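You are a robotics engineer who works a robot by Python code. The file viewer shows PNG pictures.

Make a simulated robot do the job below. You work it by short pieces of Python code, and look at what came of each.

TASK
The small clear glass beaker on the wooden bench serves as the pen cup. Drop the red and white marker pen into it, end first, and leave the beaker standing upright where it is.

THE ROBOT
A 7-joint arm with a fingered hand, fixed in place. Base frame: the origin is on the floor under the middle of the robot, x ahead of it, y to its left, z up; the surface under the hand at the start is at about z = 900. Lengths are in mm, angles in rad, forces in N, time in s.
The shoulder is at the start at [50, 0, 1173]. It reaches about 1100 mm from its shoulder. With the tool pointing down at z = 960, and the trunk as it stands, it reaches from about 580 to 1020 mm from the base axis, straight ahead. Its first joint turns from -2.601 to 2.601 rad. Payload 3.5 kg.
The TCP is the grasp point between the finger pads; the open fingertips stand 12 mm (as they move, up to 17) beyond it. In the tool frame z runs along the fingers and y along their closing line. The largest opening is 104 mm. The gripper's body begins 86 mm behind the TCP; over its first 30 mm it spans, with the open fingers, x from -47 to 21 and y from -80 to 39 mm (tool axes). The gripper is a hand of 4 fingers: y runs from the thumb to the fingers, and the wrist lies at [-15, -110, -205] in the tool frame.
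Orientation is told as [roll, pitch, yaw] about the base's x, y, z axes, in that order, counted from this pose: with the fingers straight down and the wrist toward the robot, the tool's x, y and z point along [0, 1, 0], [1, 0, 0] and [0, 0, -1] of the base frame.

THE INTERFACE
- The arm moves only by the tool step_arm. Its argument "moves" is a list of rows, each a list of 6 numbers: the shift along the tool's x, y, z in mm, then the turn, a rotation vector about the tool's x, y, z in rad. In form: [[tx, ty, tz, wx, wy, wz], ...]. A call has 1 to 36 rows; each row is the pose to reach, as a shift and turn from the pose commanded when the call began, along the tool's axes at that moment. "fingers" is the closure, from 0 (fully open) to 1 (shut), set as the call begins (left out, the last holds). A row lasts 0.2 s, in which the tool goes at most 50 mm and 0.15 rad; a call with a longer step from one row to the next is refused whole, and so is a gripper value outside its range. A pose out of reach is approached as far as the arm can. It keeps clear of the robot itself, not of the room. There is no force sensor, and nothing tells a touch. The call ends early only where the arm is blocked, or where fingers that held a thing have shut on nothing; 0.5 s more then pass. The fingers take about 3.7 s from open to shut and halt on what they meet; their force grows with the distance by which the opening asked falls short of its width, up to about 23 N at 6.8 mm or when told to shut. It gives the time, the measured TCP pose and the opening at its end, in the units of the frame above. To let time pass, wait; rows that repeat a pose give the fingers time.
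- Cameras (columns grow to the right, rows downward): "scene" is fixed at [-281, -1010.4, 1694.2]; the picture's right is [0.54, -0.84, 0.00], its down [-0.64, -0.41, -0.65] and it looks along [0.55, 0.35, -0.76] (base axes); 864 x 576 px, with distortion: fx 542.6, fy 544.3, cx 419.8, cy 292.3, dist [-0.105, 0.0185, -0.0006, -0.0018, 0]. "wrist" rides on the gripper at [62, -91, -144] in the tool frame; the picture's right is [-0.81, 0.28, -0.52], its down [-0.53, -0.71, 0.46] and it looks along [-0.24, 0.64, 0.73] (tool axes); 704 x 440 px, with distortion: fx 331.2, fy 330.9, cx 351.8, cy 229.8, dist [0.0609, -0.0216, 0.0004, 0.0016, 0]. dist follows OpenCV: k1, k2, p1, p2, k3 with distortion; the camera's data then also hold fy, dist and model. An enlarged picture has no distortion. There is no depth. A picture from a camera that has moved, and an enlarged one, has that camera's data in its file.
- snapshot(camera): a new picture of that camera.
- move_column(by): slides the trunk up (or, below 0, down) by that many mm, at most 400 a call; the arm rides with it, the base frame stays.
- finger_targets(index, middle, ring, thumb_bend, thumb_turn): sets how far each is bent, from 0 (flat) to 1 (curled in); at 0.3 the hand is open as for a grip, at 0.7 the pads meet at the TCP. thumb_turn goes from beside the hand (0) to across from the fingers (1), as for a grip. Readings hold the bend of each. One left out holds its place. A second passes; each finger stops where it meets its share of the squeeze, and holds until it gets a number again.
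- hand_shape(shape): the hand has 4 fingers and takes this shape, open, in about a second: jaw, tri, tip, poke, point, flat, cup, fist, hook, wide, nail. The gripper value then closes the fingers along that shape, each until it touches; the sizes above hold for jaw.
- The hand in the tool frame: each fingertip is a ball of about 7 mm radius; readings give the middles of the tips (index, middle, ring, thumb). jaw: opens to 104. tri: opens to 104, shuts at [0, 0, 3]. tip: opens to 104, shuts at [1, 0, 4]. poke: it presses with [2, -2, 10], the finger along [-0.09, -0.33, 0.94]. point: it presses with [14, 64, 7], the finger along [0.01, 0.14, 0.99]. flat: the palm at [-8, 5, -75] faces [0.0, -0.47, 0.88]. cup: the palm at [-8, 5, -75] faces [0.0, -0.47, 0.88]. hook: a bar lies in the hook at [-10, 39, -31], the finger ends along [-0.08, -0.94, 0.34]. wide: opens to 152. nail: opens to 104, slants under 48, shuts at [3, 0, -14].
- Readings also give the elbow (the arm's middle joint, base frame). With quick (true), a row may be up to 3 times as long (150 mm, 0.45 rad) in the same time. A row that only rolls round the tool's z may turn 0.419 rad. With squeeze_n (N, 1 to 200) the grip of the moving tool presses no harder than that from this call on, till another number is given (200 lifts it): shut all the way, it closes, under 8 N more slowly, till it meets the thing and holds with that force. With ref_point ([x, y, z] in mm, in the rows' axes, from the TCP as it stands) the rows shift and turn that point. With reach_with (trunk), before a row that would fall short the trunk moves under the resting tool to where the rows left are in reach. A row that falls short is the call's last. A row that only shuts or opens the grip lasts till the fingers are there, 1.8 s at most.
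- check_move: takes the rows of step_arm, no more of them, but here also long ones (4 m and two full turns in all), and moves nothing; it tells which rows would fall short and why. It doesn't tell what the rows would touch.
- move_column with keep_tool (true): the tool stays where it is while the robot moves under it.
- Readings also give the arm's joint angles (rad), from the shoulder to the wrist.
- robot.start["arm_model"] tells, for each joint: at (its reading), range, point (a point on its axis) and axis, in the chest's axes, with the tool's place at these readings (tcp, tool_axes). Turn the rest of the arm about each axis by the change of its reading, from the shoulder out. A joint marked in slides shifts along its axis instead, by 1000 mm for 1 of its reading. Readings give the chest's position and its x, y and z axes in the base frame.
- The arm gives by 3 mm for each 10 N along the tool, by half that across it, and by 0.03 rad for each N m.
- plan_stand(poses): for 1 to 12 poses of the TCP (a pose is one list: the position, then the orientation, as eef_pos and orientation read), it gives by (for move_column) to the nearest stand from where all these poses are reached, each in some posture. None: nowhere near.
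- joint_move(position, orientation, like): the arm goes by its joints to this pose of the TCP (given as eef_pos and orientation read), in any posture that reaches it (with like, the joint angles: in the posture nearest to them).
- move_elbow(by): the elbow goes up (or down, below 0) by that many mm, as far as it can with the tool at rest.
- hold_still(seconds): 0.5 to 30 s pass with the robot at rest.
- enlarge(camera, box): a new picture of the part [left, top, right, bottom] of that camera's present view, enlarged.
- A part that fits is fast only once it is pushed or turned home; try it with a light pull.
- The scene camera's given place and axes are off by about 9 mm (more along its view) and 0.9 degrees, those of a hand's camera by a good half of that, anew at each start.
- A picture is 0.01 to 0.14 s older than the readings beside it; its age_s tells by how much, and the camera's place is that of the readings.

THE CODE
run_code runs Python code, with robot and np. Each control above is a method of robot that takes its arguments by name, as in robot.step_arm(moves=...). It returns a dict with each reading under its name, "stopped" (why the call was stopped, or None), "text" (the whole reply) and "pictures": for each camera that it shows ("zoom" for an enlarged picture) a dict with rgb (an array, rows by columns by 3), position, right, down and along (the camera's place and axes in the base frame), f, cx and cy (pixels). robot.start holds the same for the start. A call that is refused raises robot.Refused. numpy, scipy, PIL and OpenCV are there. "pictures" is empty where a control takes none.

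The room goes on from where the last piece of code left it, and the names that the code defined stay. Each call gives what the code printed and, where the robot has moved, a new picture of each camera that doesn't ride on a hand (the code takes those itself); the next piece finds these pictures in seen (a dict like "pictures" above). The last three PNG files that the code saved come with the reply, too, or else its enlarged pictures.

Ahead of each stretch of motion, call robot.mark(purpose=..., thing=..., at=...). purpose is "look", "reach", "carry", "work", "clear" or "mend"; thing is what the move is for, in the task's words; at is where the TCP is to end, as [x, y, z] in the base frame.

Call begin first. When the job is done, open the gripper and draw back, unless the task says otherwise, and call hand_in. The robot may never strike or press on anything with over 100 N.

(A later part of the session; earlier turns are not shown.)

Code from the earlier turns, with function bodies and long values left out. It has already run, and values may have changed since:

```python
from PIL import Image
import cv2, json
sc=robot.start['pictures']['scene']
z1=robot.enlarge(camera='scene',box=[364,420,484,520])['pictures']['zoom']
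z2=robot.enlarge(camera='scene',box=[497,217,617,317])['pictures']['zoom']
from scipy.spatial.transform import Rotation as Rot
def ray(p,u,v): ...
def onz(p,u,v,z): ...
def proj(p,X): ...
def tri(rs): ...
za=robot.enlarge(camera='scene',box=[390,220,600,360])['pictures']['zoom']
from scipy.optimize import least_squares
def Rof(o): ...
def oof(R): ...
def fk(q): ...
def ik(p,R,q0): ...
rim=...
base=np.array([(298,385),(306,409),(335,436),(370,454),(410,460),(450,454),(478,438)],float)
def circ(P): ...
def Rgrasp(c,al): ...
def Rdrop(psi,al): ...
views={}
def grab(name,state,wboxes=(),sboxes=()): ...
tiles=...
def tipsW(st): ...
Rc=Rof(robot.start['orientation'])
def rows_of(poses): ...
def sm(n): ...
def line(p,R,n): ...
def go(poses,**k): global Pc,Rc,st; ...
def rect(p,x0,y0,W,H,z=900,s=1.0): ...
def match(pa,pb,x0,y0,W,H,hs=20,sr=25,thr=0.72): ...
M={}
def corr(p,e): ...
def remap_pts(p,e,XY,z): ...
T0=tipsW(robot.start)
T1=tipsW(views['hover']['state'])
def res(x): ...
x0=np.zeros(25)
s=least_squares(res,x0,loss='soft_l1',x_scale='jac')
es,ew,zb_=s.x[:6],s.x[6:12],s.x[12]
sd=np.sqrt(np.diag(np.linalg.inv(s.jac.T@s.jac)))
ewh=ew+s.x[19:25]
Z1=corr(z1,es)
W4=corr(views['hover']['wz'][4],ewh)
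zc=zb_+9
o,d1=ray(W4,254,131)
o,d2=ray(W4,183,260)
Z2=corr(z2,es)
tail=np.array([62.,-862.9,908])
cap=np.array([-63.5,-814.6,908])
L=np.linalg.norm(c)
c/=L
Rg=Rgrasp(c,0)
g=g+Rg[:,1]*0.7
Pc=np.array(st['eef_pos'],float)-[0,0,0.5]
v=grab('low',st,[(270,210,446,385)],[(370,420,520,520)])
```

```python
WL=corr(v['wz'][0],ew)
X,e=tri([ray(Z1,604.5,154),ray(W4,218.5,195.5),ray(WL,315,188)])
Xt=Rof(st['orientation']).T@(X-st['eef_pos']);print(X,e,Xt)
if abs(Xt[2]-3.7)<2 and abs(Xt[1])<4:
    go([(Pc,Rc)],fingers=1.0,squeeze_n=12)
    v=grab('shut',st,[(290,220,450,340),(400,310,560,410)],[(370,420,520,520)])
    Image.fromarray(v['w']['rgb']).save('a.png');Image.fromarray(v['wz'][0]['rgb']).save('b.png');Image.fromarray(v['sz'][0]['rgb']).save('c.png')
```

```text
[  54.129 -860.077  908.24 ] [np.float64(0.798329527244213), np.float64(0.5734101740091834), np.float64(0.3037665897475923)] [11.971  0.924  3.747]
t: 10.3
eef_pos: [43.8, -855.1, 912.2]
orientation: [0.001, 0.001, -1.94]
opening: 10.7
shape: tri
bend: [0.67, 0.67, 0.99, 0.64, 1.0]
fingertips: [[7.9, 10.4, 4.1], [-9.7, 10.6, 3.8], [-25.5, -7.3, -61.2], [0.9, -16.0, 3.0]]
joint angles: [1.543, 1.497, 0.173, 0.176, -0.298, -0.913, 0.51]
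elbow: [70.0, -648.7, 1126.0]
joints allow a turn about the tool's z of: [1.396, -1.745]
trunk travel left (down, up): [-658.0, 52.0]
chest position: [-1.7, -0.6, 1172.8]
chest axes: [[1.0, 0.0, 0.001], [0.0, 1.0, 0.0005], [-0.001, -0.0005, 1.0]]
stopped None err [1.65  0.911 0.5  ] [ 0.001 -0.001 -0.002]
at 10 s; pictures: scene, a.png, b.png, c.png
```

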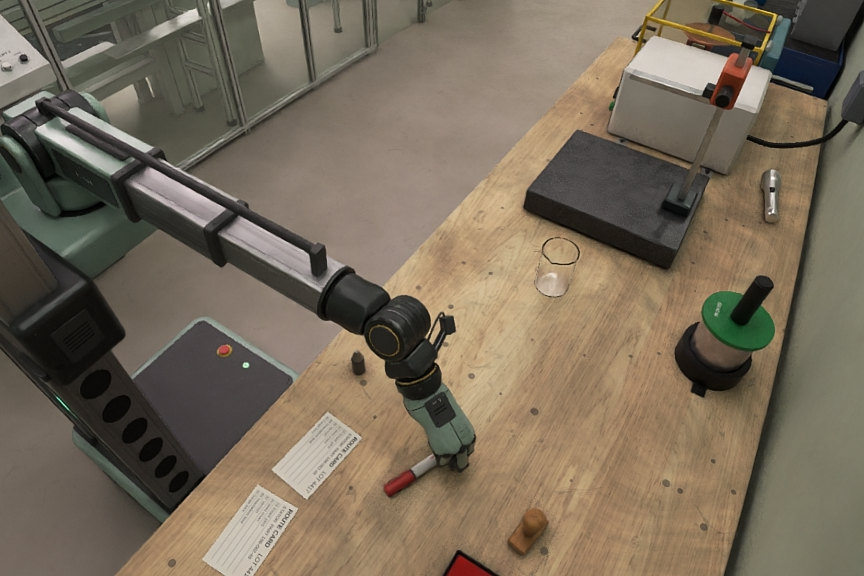

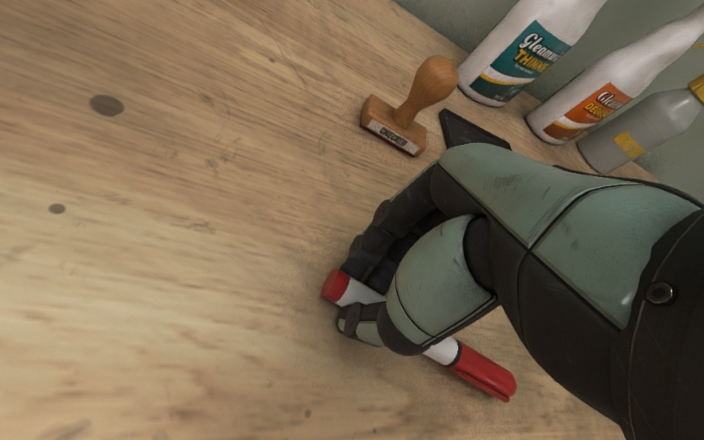

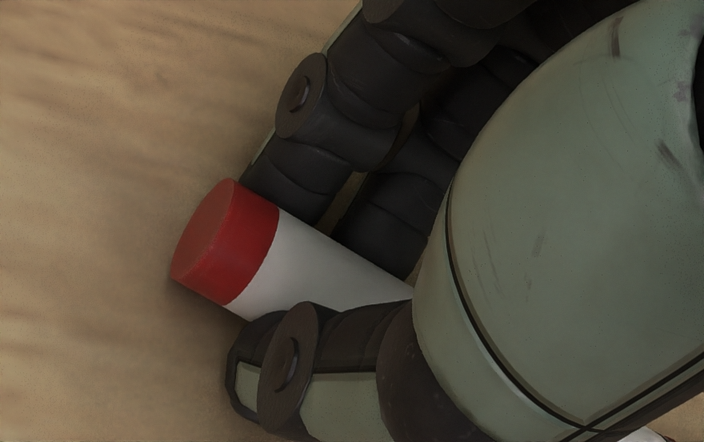

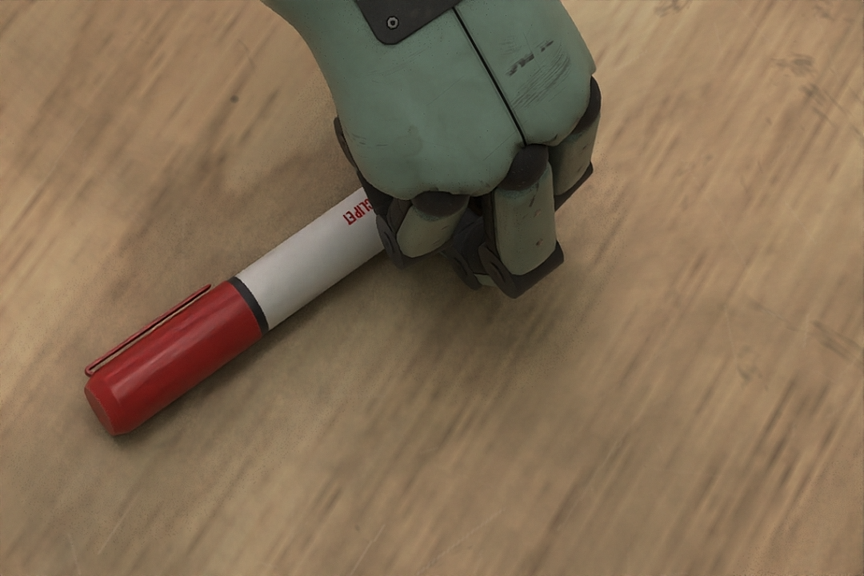

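```python
def tool(X,s=None):
    s=s or st; return Rof(s['orientation']).T@(np.array(X)-s['eef_pos'])
def bywidth(p,a,b,D):
    o,d1=ray(p,*a);o,d2=ray(p,*b);m=d1+d2;m/=np.linalg.norm(m);return o+m*D/np.linalg.norm(d1-d2)
WS=corr(v['wz'][0],ew)
print('before',tool(bywidth(WL,(333,156),(297,221),16.6),views['low']['state']),'now',tool(bywidth(WS,(278,207),(224,306),16.6)))
print(tool(onz(WS,251,256.5,908)))
Image.fromarray(v['wz'][1]['rgb']).save('a.png')
```

```text
before [9.848 3.851 8.391] now [11.39  -3.233  3.36 ]
[11.072 -2.778  4.214]
at 10 s; pictures: a.png
```

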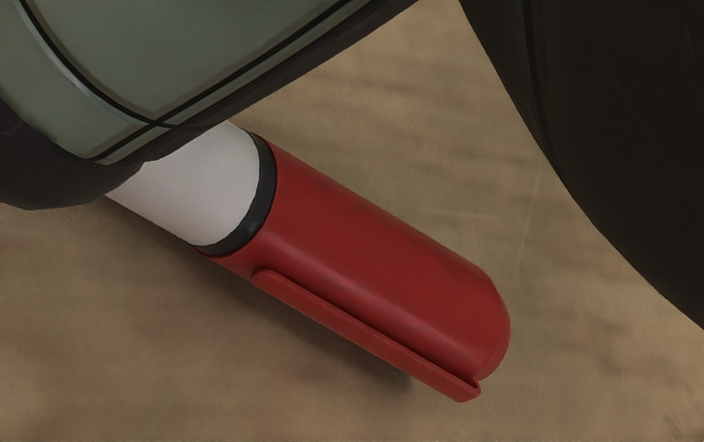

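```python
robot.mark(purpose='carry',thing='red and white marker pen',at=[468.,-843.,1030.])
go(line(Pc+[4,0,50],Rc,6))
v=grab('lift',st,[(290,220,450,340),(400,310,560,410)],[(350,410,500,510)])
Image.fromarray(v['w']['rgb']).save('a.png');Image.fromarray(v['wz'][0]['rgb']).save('b.png');Image.fromarray(v['wz'][1]['rgb']).save('c.png')
```

```text
t: 11.9
eef_pos: [46.7, -854.1, 961.0]
orientation: [-0.001, 0.003, -1.94]
opening: 10.7
shape: tri
bend: [0.67, 0.67, 1.0, 0.64, 1.0]
fingertips: [[7.6, 12.0, 3.5], [-9.7, 10.6, 3.8], [-24.9, -3.8, -66.0], [0.9, -16.0, 3.0]]
joint angles: [1.538, 1.564, 0.173, 0.175, -0.288, -0.979, 0.492]
elbow: [70.3, -645.3, 1169.0]
joints allow a turn about the tool's z of: [1.396, -1.92]
trunk travel left (down, up): [-658.0, 52.0]
chest position: [-1.8, -0.9, 1172.8]
chest axes: [[1.0, 0.0, 0.0011], [0.0, 1.0, 0.0008], [-0.0011, -0.0008, 1.0]]
stopped None err [ 0.55   1.911 -0.7  ] [ 0.003 -0.    -0.002]
at 12 s; pictures: scene, a.png, b.png, c.png
```

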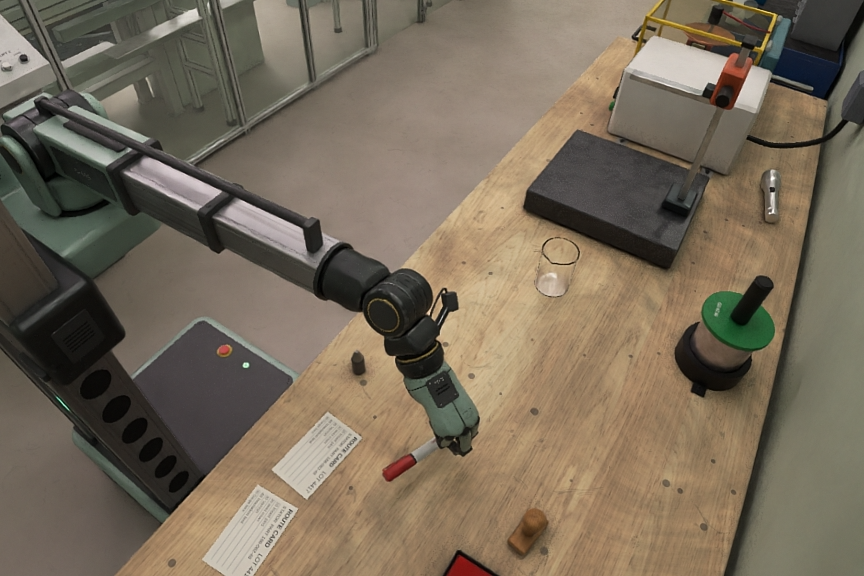

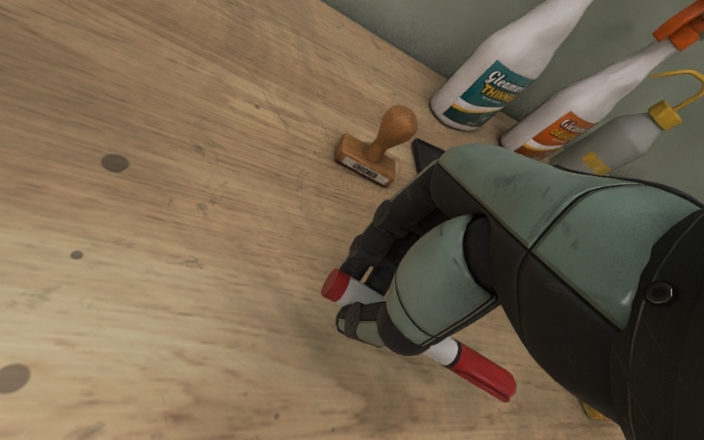

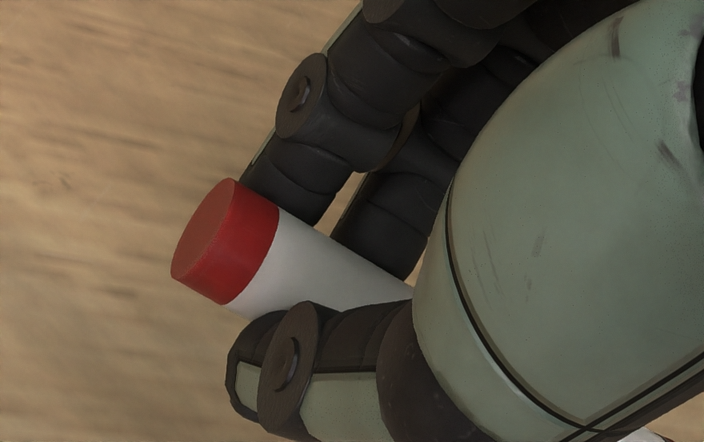

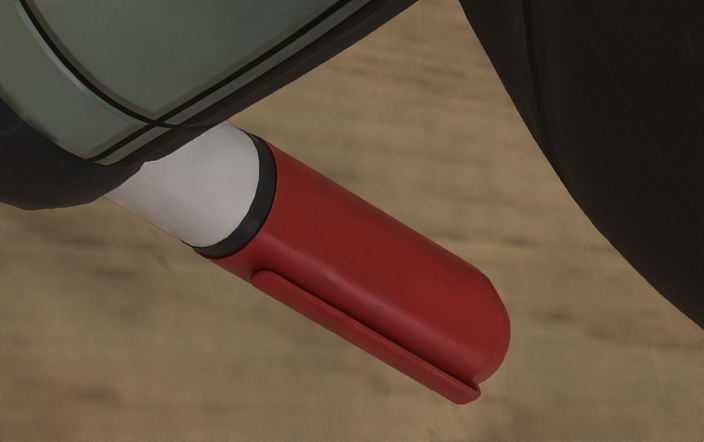

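```python
capT=np.array([-114.5,-2.5,4.5]); B=np.array([460.7,-845.,994.])
psi=np.radians(3);beta=0.17;Rd=Rdrop(psi,beta);h=np.array([np.cos(psi),np.sin(psi),0])
above=B+[0,0,24]+h*2-Rd@capT
n=20;rv=Rot.from_matrix(Rd@Rc.T).as_rotvec();poses=[]
for s_ in sm(n):
    p=Pc+(above-Pc)*s_; p[2]=Pc[2]+(above[2]-Pc[2])*(1-(1-s_)**2)
    poses.append((p,Rot.from_rotvec(rv*s_).as_matrix()@Rc))
print(np.array([p+R@capT for p,R in poses])[::2],above)
chk=robot.check_move(moves=rows_of(poses+[(above-[0,0,100],Rd)]));print(chk['text'])
if 'every row is in reach' in chk['text']:
    robot.mark(purpose='carry',thing='red and white marker pen',at=list(map(float,above)))
    go(poses)
    v=grab('above',st,[(290,220,450,340),(400,310,560,410),(420,290,660,440)],[(480,150,660,310)])
    Image.fromarray(v['w']['rgb']).save('a.png');Image.fromarray(v['wz'][2]['rgb']).save('b.png');Image.fromarray(v['sz'][0]['rgb']).save('c.png')
```

```text
[[ -56.741 -812.759  958.515]
 [ -33.703 -814.35   967.676]
 [   9.07  -817.416  981.759]
 [  68.438 -821.77   996.254]
 [ 140.501 -826.984 1007.981]
 [ 219.859 -832.39  1015.579]
 [ 299.504 -837.261 1019.204]
 [ 371.34  -841.05  1019.904]
 [ 426.992 -843.532 1019.084]
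 [ 458.427 -844.742 1018.152]] [ 477.744 -846.61  1131.611]
every row is in reach
fingertips at the last pose, as now bent (base frame): [[485.0, -856.0, 1038.0], [482.0, -857.0, 1021.0], [409.0, -845.0, 1017.0], [481.0, -830.0, 1030.0]]
t: 14.0
eef_pos: [190.0, -852.1, 1055.3]
orientation: [0.458, 0.07, -1.81]
opening: 0.0
shape: tri
bend: [0.7, 0.71, 0.95, 0.7, 1.0]
fingertips: [[9.2, 3.5, 4.0], [-8.7, 2.5, 3.6], [-25.1, -6.9, -54.9], [0.2, -6.3, 3.3]]
joint angles: [1.485, 1.663, 0.168, 0.169, 0.192, -0.976, 0.442]
elbow: [101.1, -631.1, 1230.8]
joints allow a turn about the tool's z of: [1.571, -1.92]
trunk travel left (down, up): [-658.0, 52.0]
chest position: [-1.7, -0.9, 1172.8]
chest axes: [[1.0, -0.0001, 0.001], [0.0001, 1.0, 0.0008], [-0.001, -0.0008, 1.0]]
stopped in row 8: the held thing left the tool; the commanded pose is now the measured one
stopped stopped in row 8: the held thing left the tool; the commanded pose is now the measured one err [-287.744   -5.49   -76.311] [ 0.153  0.935 -0.237]
at 14 s; pictures: scene, a.png, b.png, c.png
```

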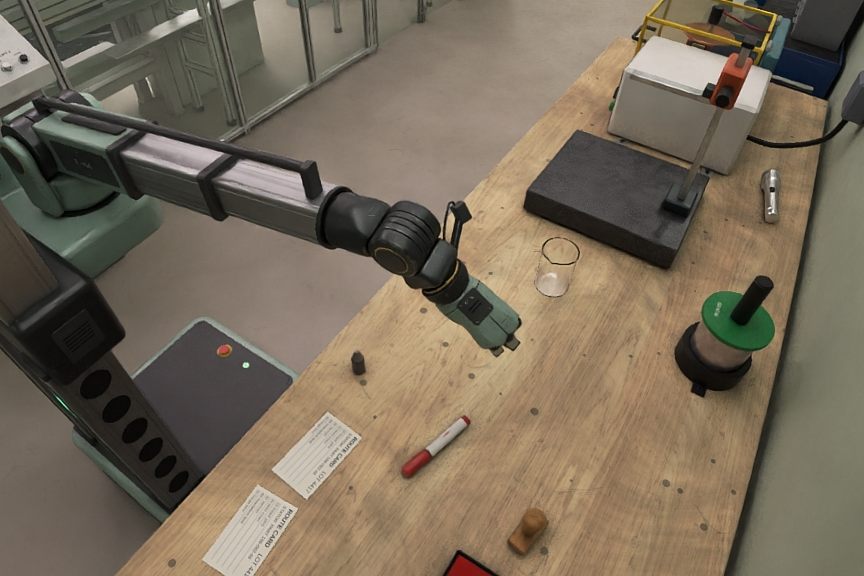

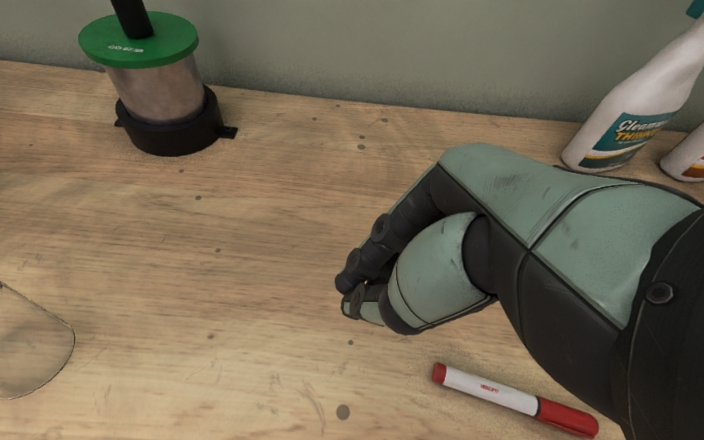

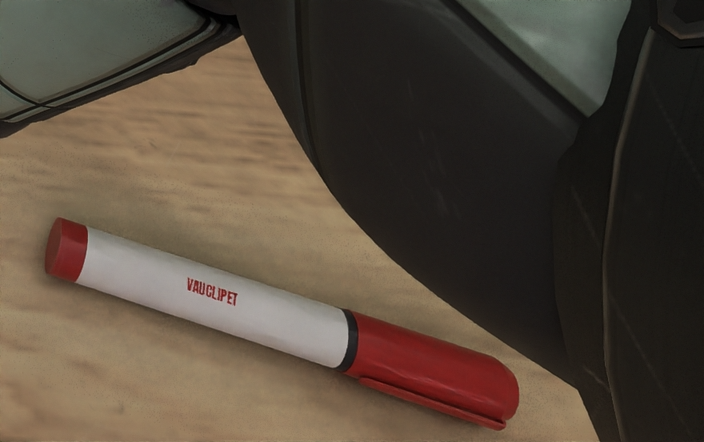

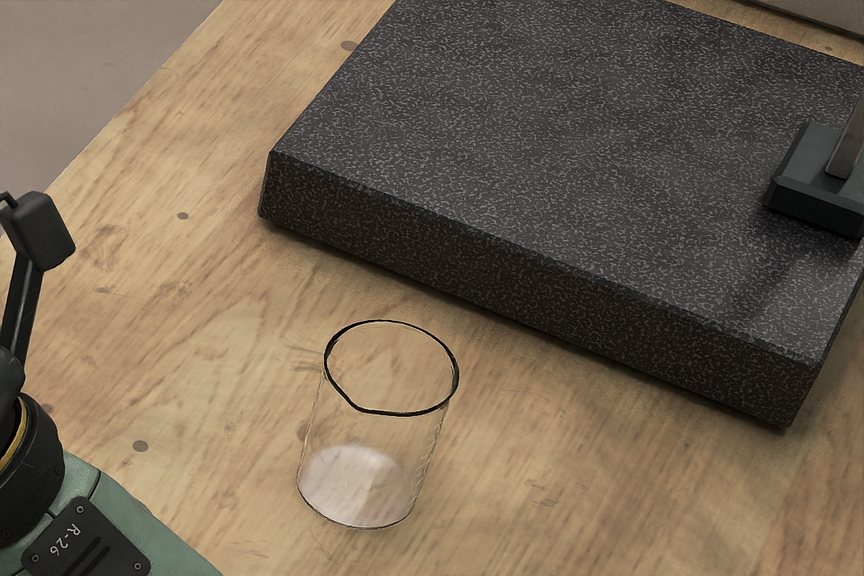

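```python
Pc=np.array(st['eef_pos'],float);Rc=Rof(st['orientation'])
def overlay(p,s,name,extra=(),k=2):
    im=np.clip(255*(p['rgb']/255.)**0.55,0,255).astype(np.uint8); im=cv2.resize(im,None,fx=k,fy=k,interpolation=cv2.INTER_CUBIC)
    for X,r in [(t,7.2) for t in tipsW(s)]+list(extra):
        u=proj(p,X)[0]*k; rr=r*p['f']/((X-p['position'])@p['along'])*k
        cv2.circle(im,tuple(int(a) for a in u),int(rr),(0,255,255),1);cv2.circle(im,tuple(int(a) for a in u),2,(0,255,255),-1)
    Image.fromarray(im).save(name)
overlay(WL,views['low']['state'],'a.png');overlay(WS,views['shut']['state'],'b.png');overlay(corr(views['above']['wz'][0],ew),views['above']['state'],'c.png')
print(WL['f'],WS['f'],tool(onz(WL,315,188,908),views['low']['state']))
```

```text
844.5 1225.6 [11.561  1.082  3.987]
at 14 s; pictures: a.png, b.png, c.png
```

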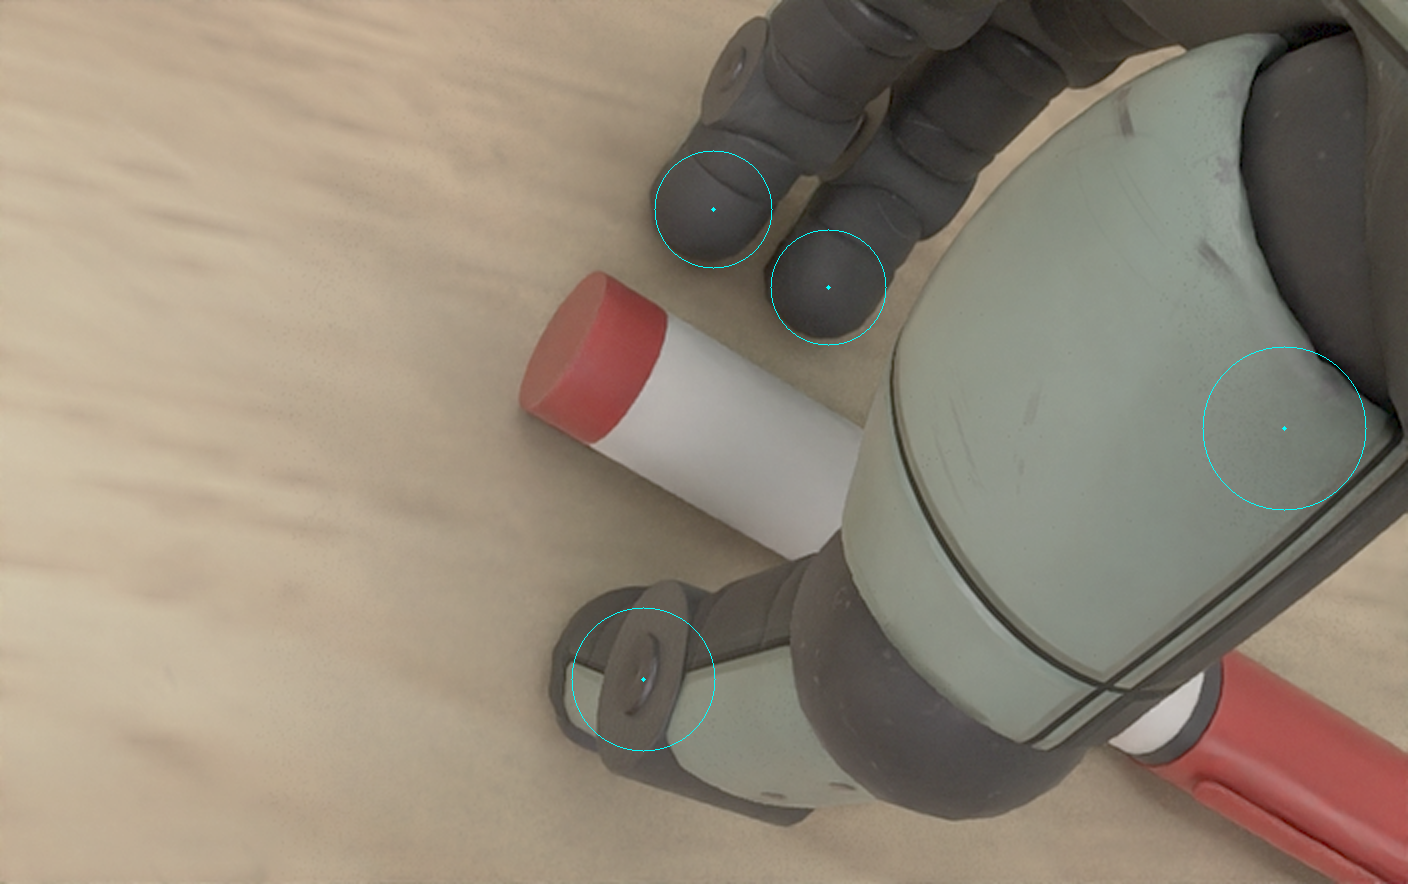

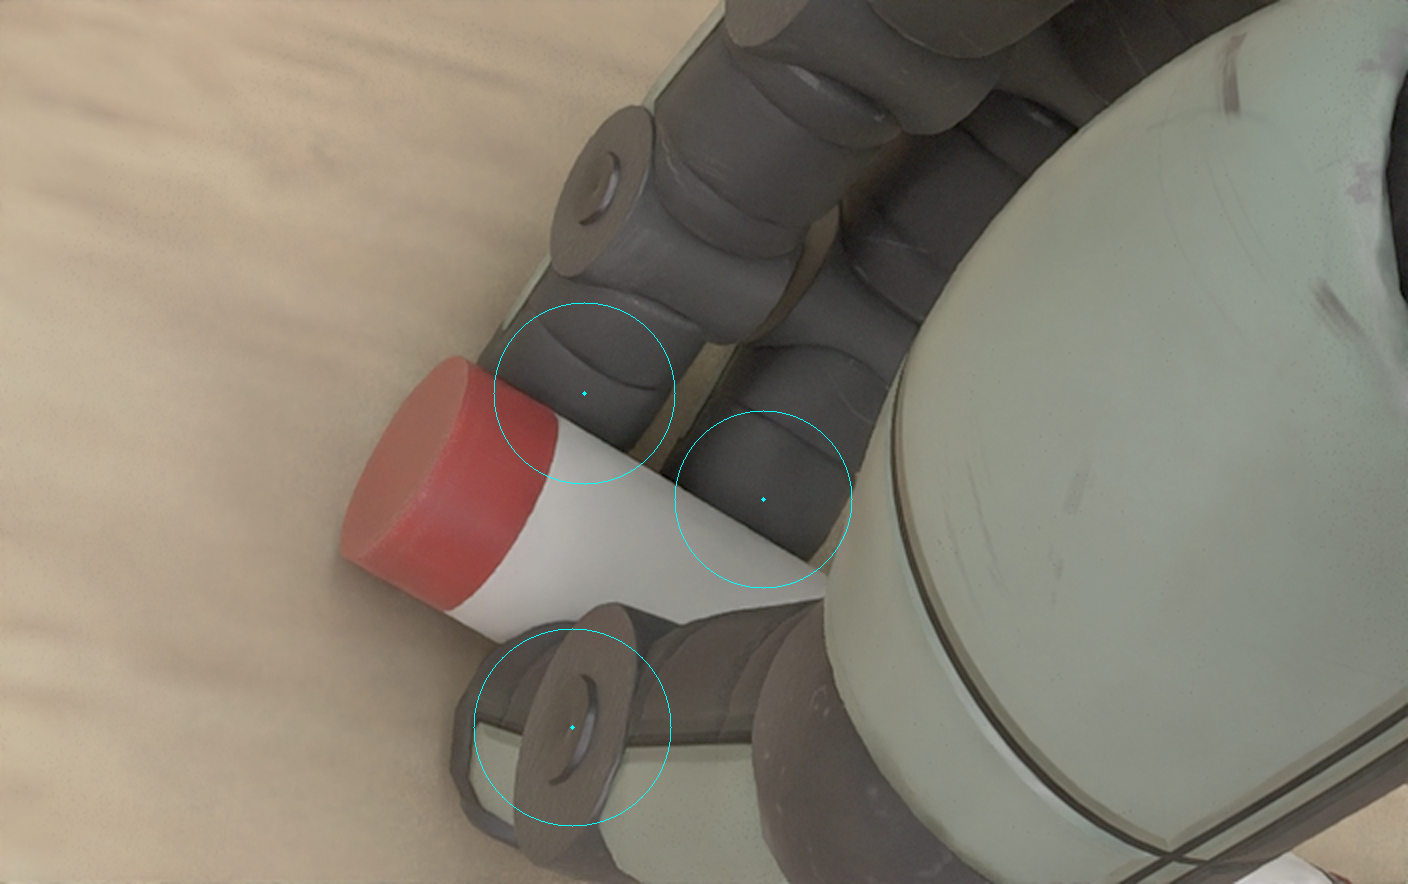

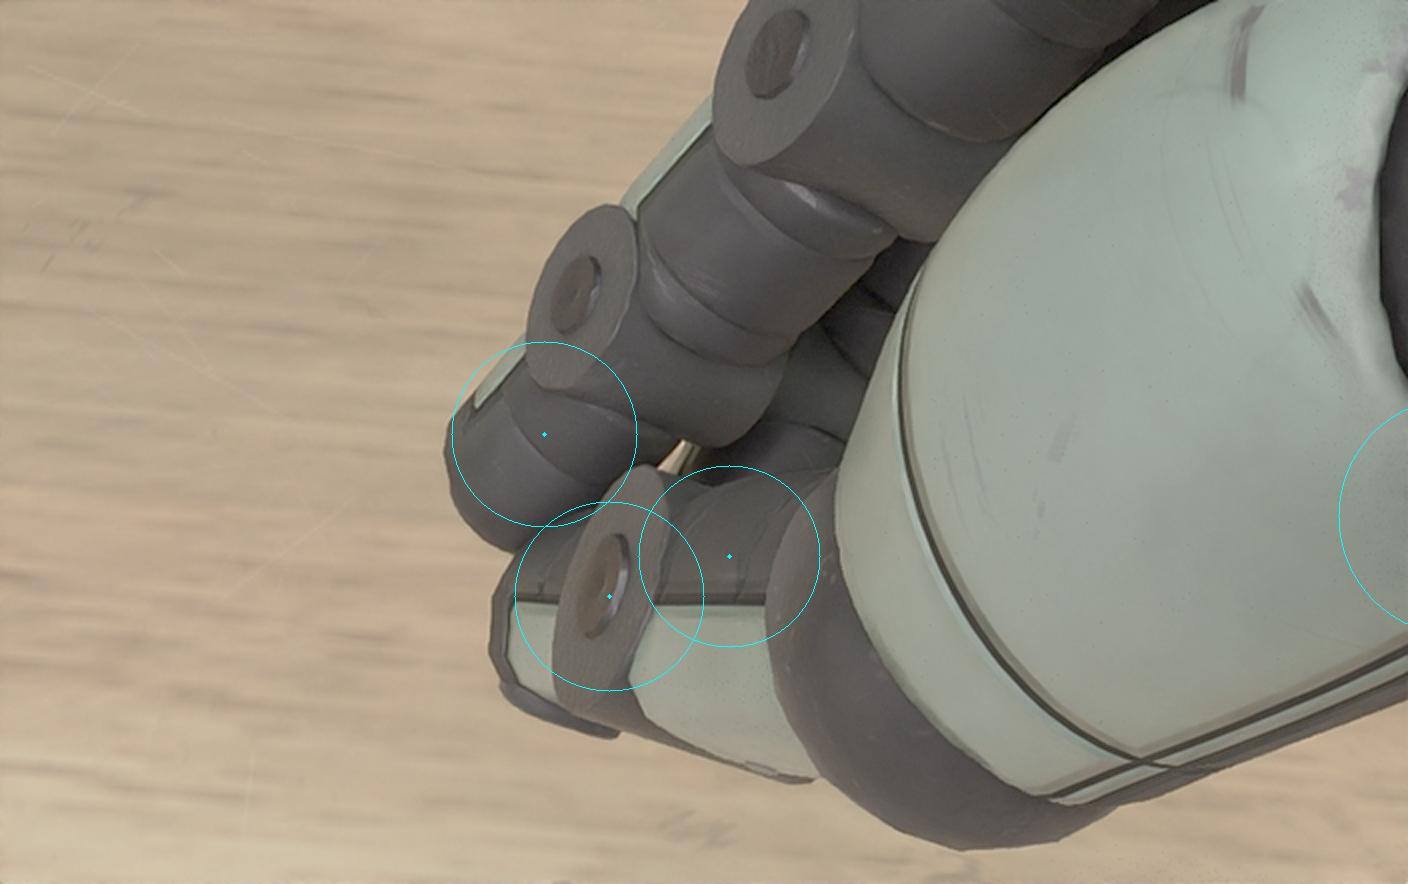

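```python
from scipy.ndimage import map_coordinates, gaussian_filter
def edge(p,a,b,kind,n=15,hw=6):
    im=gaussian_filter(p['rgb'].astype(float),(0.8,0.8,0))+1
    F=im[...,2]/im[...,0] if kind=='w' else im[...,1]/im[...,0]
    a=np.array(a,float);b=np.array(b,float);t=(b-a)/np.linalg.norm(b-a);nn=np.array([-t[1],t[0]]);ss=np.arange(-hw,hw+.01,.25);out=[]
    for s_ in np.linspace(0,1,n):
        q=a+(b-a)*s_;pr=sum(map_coordinates(F,(q+k*t+ss[:,None]*nn)[:,::-1].T,order=1) for k in(-1,0,1))
        gq=np.abs(np.gradient(pr));wq=np.clip(gq-0.6*gq.max(),0,None);out.append(q+nn*(ss@wq/wq.sum()))
    return np.array(out)
def fitcyl(obs,s,fixr=None):
    R=Rof(s['orientation']);P=np.array(s['eef_pos']);rs=[]
    for p,a,b,k in obs:
        for u in edge(p,a,b,k):
            o,d=ray(p,*u);rs.append((R.T@(o-P),R.T@d,k))
    def f(x):
        A=np.array([0,x[0],x[1]]);D=np.array([-100,x[2],x[3]])-A;out=[]
        for o,d,k in rs:
            n_=np.cross(d,D);n_/=np.linalg.norm(n_);out.append(abs(n_@(A-o))-(x[4] if k=='w' else x[5]))
        return np.array(out)
    r=least_squares(f,[-1,4,-1,4,8.3,9.2],loss='soft_l1',f_scale=0.1);return r.x,r.fun.std()
SL=corr(views['low']['sz'][0],es);SS=corr(views['shut']['sz'][0],es);WS2=corr(views['shut']['wz'][1],ew)
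print('low',fitcyl([(WL,(340,160),(425,210),'w'),(WL,(303,225),(385,273),'w'),(WL,(625,330),(695,370),'r'),(SL,(250,283),(352,207),'w'),(SL,(282,333),(380,264),'w'),(SL,(145,433),(260,352),'r')],views['low']['state']))
print('shut',fitcyl([(WS,(284,211),(405,283),'w'),(WS,(228,308),(244,318),'w'),(WS2,(280,148),(470,262),'r'),(WS2,(115,203),(185,242),'w'),(SS,(243,272),(352,194),'w'),(SS,(275,324),(378,254),'w'),(SS,(140,422),(255,340),'r')],views['shut']['state']))
v=grab('fell',st,[(420,340,600,440)],[(376,405,496,485)])
Image.fromarray(v['sz'][0]['rgb']).save('a.png');Image.fromarray(v['wz'][0]['rgb']).save('b.png')
overlay(corr(views['lift']['sz'][0],es),views['lift']['state'],'c.png')
```

```text
low (array([0.951, 4.072, 1.591, 3.9  , 8.496, 9.12 ]), np.float64(0.05257620733137713))
shut (array([-2.343,  4.621, -1.421,  4.46 ,  8.544,  8.994]), np.float64(0.0820112156116295))
at 14 s; pictures: a.png, b.png, c.png
```

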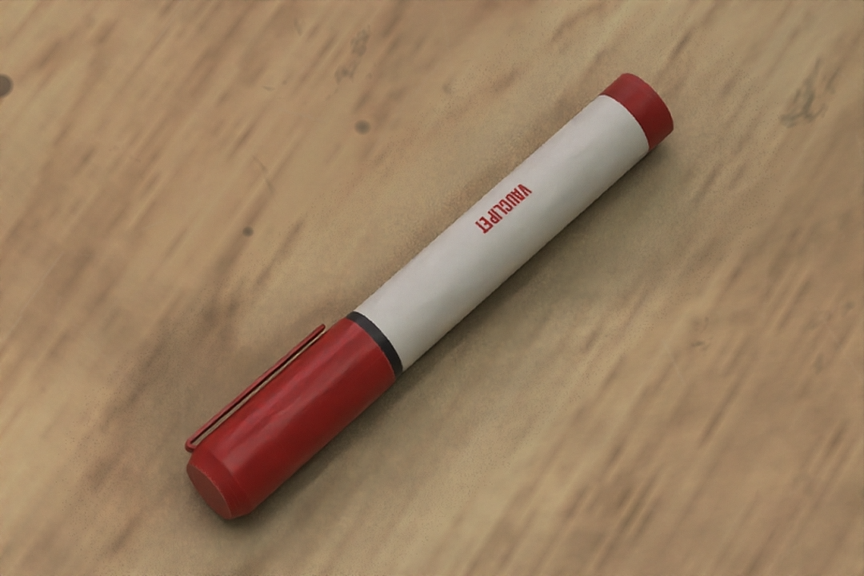

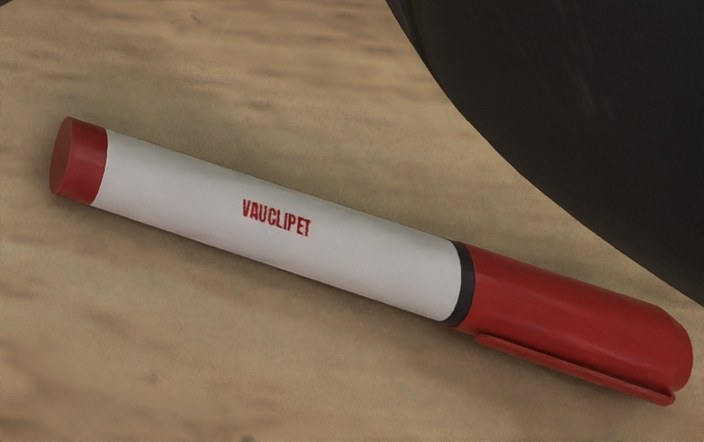

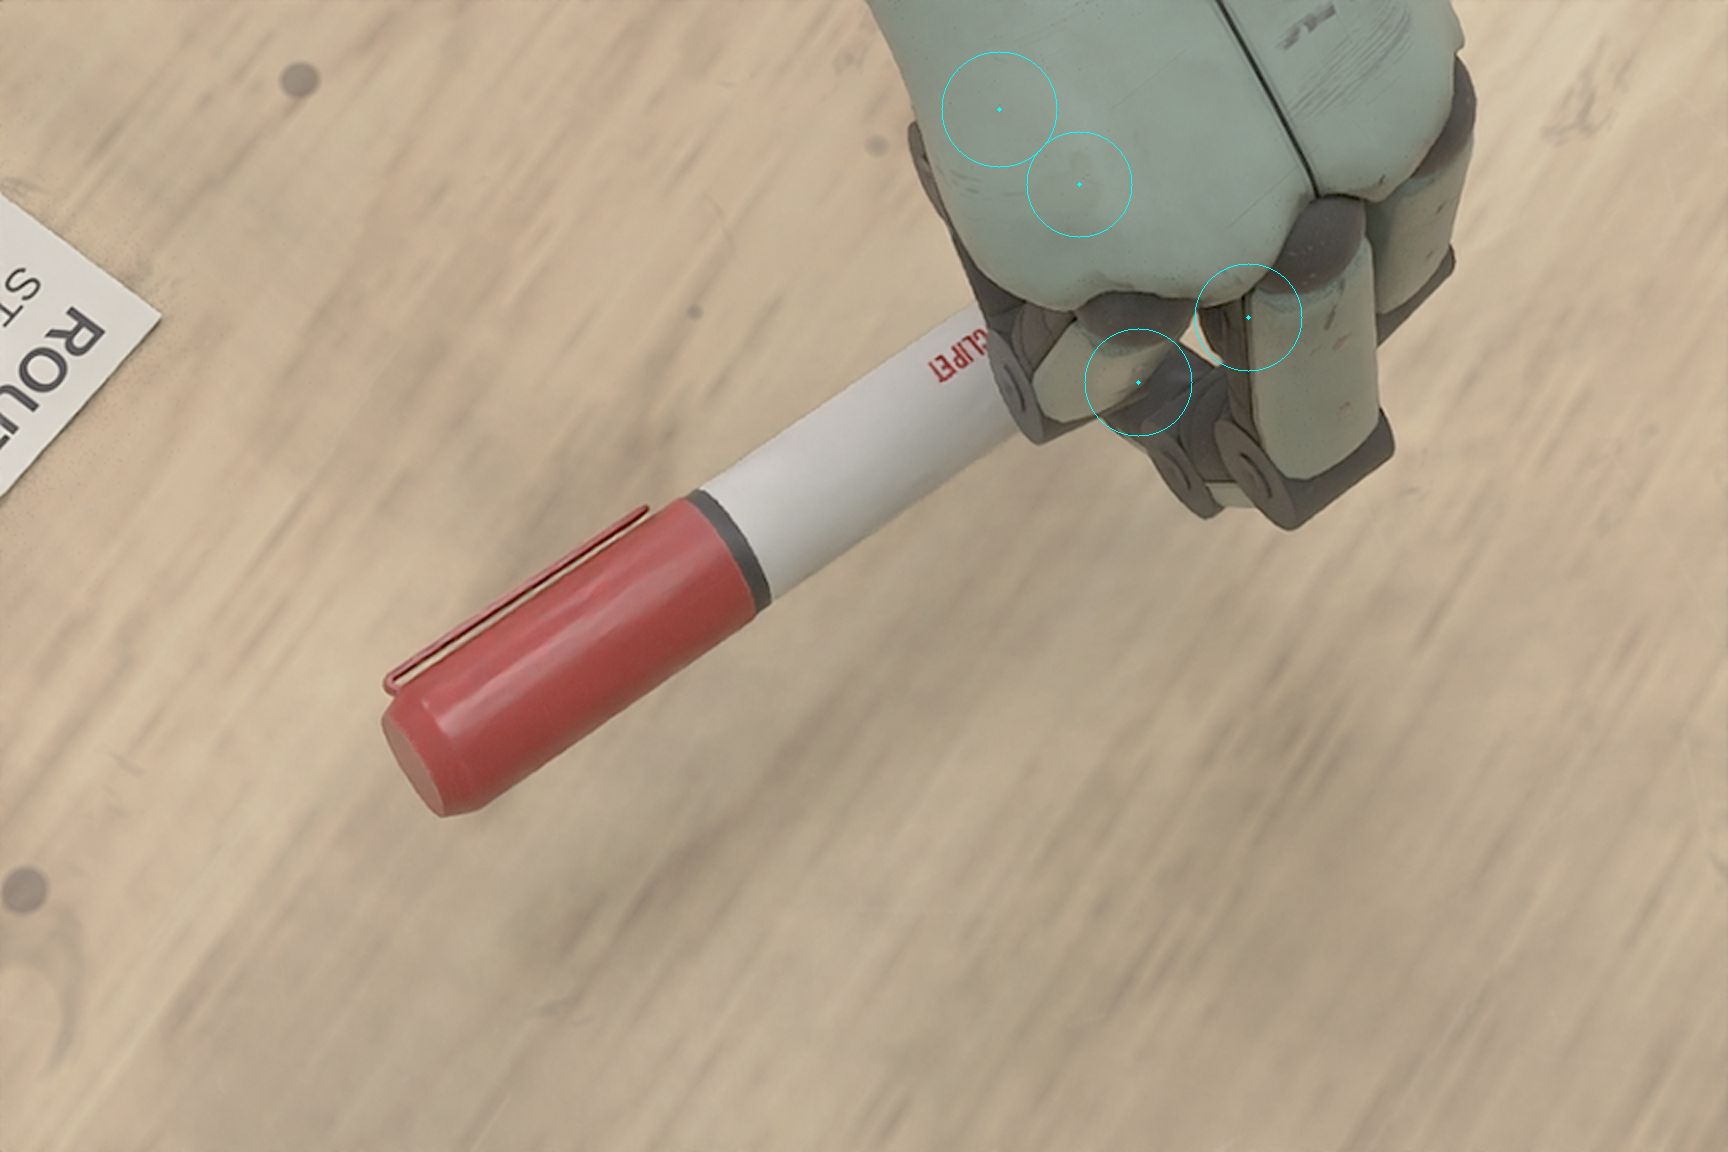

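```python
SF=corr(v['sz'][0],es);WF=corr(v['wz'][0],ew)
A1,e1=tri([ray(SF,624.5,122.5),ray(WF,99,167)]);A2,e2=tri([ray(SF,379,341),ray(WF,449,281.5)])
print(A1,e1,A2,e2,onz(SF,624.5,122.5,908),onz(SF,379,341,908))
c=A2-A1;c[2]=0;c/=np.linalg.norm(c);tail=A1-8.3*c
Rg=Rgrasp(c,0);g=tail+26*c+Rg[:,1]*1.5;g[2]=911.0
print(c,tail,g)
n=16;rv=Rot.from_matrix(Rg@Rc.T).as_rotvec();poses=[]
P0=Pc.copy();P1=g+[25,0,125];P2=g+[0,0,100];P3=g+[0,0,35]
ts=np.linspace(0,1,200)[:,None];path=np.vstack([(1-ts)**3*P0+3*(1-ts)**2*ts*P1+3*(1-ts)*ts**2*P2+ts**3*P3,g])
sl=np.r_[0,np.cumsum(np.linalg.norm(np.diff(path,axis=0),axis=1))]
t_=np.arange(1,n+1)/n
for s_ in 1-(1-t_)**3*(1+3*t_):
    u=min(1,s_/0.75);u=u*u*(3-2*u)
    poses.append((np.array([np.interp(s_*sl[-1],sl,path[:,k]) for k in range(3)]),Rot.from_rotvec(rv*u).as_matrix()@Rc))
rows=np.array(rows_of(poses));print(np.array([p for p,R in poses]),np.linalg.norm(np.diff(rows[:,3:],axis=0),axis=1).max())
if max(e1+e2)<2 and abs(A1[2]-908)<3:
    robot.mark(purpose='mend',thing='red and white marker pen',at=list(map(float,g)))
    go(poses,fingers=0.6,squeeze_n=200)
    v=grab('low2',st,[(290,220,450,340),(400,310,560,410)],[(376,400,526,500)])
    Image.fromarray(v['w']['rgb']).save('a.png');overlay(corr(v['wz'][0],ew),st,'b.png');Image.fromarray(v['sz'][0]['rgb']).save('c.png')
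```

```text
[  99.554 -849.423  906.966] [np.float64(0.7890139011480675), np.float64(0.7890139011479287)] [  23.64  -830.588  908.235] [np.float64(0.9886533554308986), np.float64(0.9886533554308228)] [  99.451 -850.31   908.   ] [  24.102 -831.454  908.   ]
[-0.971  0.241  0.   ] [ 107.61  -851.422  906.966] [  82.013 -846.617  911.   ]
[[ 185.677 -851.816 1054.276]
 [ 174.213 -851.078 1051.366]
 [ 157.767 -850.063 1046.54 ]
 [ 138.46  -848.949 1039.368]
 [ 118.635 -847.92  1028.9  ]
 [ 101.376 -847.162 1013.977]
 [  89.868 -846.771  995.144]
 [  84.278 -846.643  975.482]
 [  82.304 -846.618  957.522]
 [  82.013 -846.617  942.344]
 [  82.013 -846.617  930.322]
 [  82.013 -846.617  921.499]
 [  82.013 -846.617  915.685]
 [  82.013 -846.617  912.464]
 [  82.013 -846.617  911.192]
 [  82.013 -846.617  911.   ]] 0.09998846208316968
t: 17.4
eef_pos: [81.1, -846.0, 912.6]
orientation: [0.0, -0.002, -1.815]
opening: 39.6
shape: tri
bend: [0.54, 0.54, 0.95, 0.55, 1.0]
fingertips: [[8.8, 27.8, 3.8], [-9.3, 28.0, 4.6], [-23.9, -6.9, -55.1], [0.6, -29.1, 2.6]]
joint angles: [1.51, 1.496, 0.168, 0.169, -0.236, -0.885, 0.396]
elbow: [88.2, -633.9, 1125.8]
joints allow a turn about the tool's z of: [1.571, -1.745]
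trunk travel left (down, up): [-658.0, 52.0]
chest position: [-1.7, -0.6, 1172.8]
chest axes: [[1.0, 0.0, 0.0011], [0.0, 1.0, 0.0005], [-0.0011, -0.0005, 1.0]]
stopped None err [-0.913  0.617  1.6  ] [-0.002  0.    -0.001]
at 17 s; pictures: scene, a.png, b.png, c.png
```

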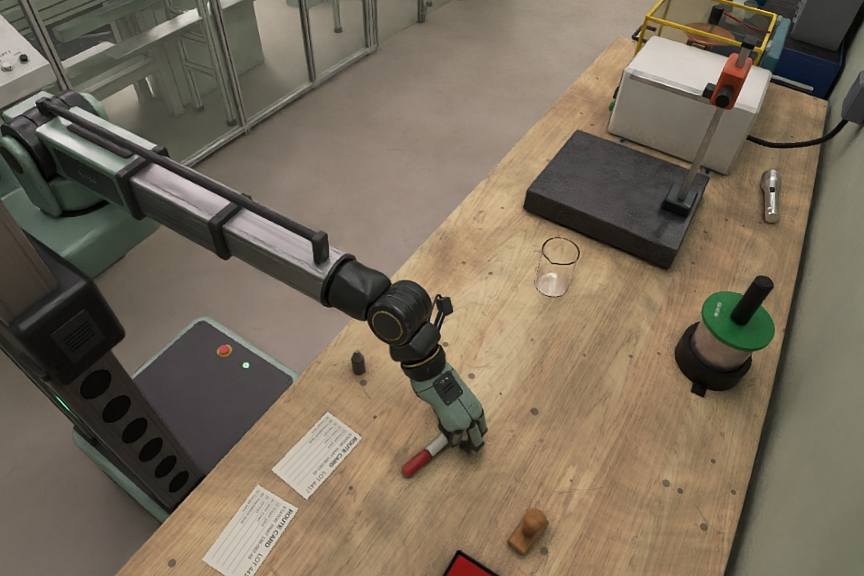

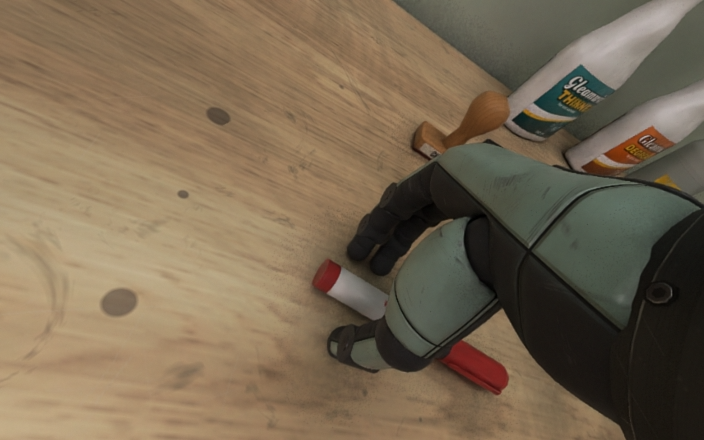

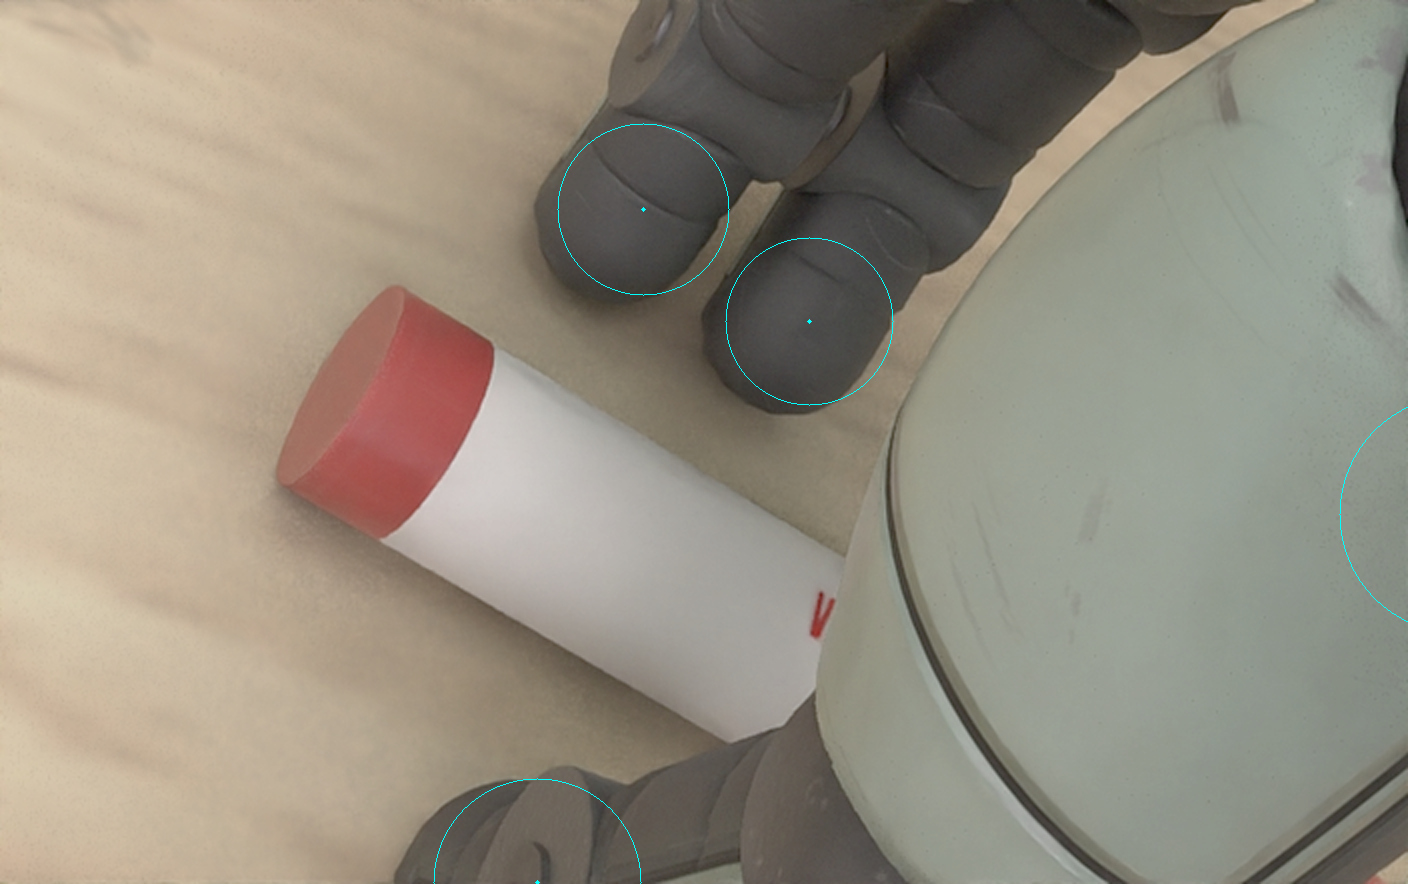

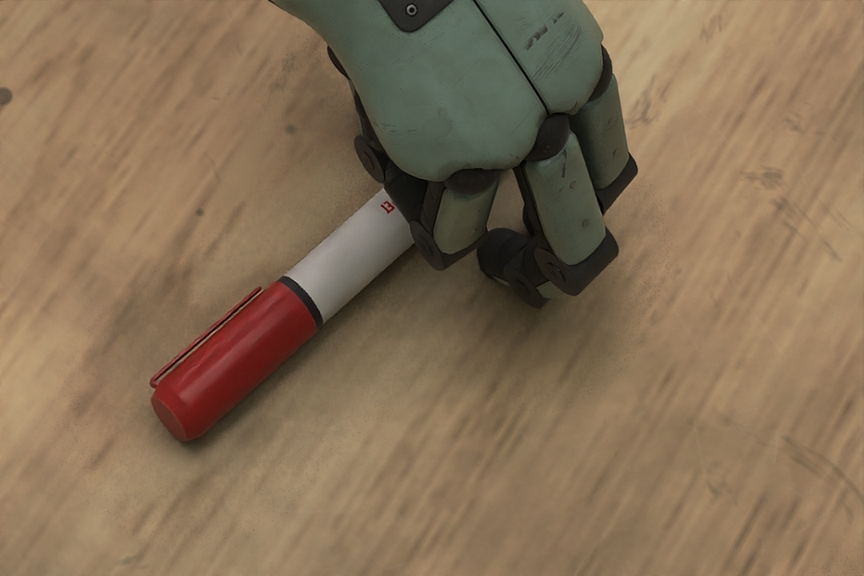

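```python
go([(Pc-[0,0,1.5],Rc)]*7,fingers=0.88)
v=grab('shut2',st,[(290,220,450,340),(400,310,560,410)],[(376,400,526,500)])
Image.fromarray(v['w']['rgb']).save('a.png');overlay(corr(v['wz'][0],ew),st,'b.png');Image.fromarray(v['sz'][0]['rgb']).save('c.png')
```

```text
t: 19.4
eef_pos: [80.8, -846.0, 912.2]
orientation: [0.0, -0.002, -1.815]
opening: 14.3
shape: tri
bend: [0.67, 0.66, 1.0, 0.63, 1.0]
fingertips: [[8.4, 10.2, 4.9], [-8.6, 12.7, 3.7], [-25.1, -6.4, -64.0], [0.3, -15.4, 3.2]]
joint angles: [1.511, 1.496, 0.168, 0.169, -0.234, -0.883, 0.396]
elbow: [89.0, -636.8, 1126.3]
joints allow a turn about the tool's z of: [1.571, -1.745]
trunk travel left (down, up): [-658.0, 52.0]
chest position: [-1.8, -0.5, 1172.8]
chest axes: [[1.0, 0.0, 0.0011], [0.0, 1.0, 0.0004], [-0.0011, -0.0004, 1.0]]
stopped None err [-1.213  0.617  2.7  ] [-0.002  0.    -0.001]
at 19 s; pictures: scene, a.png, b.png, c.png
```

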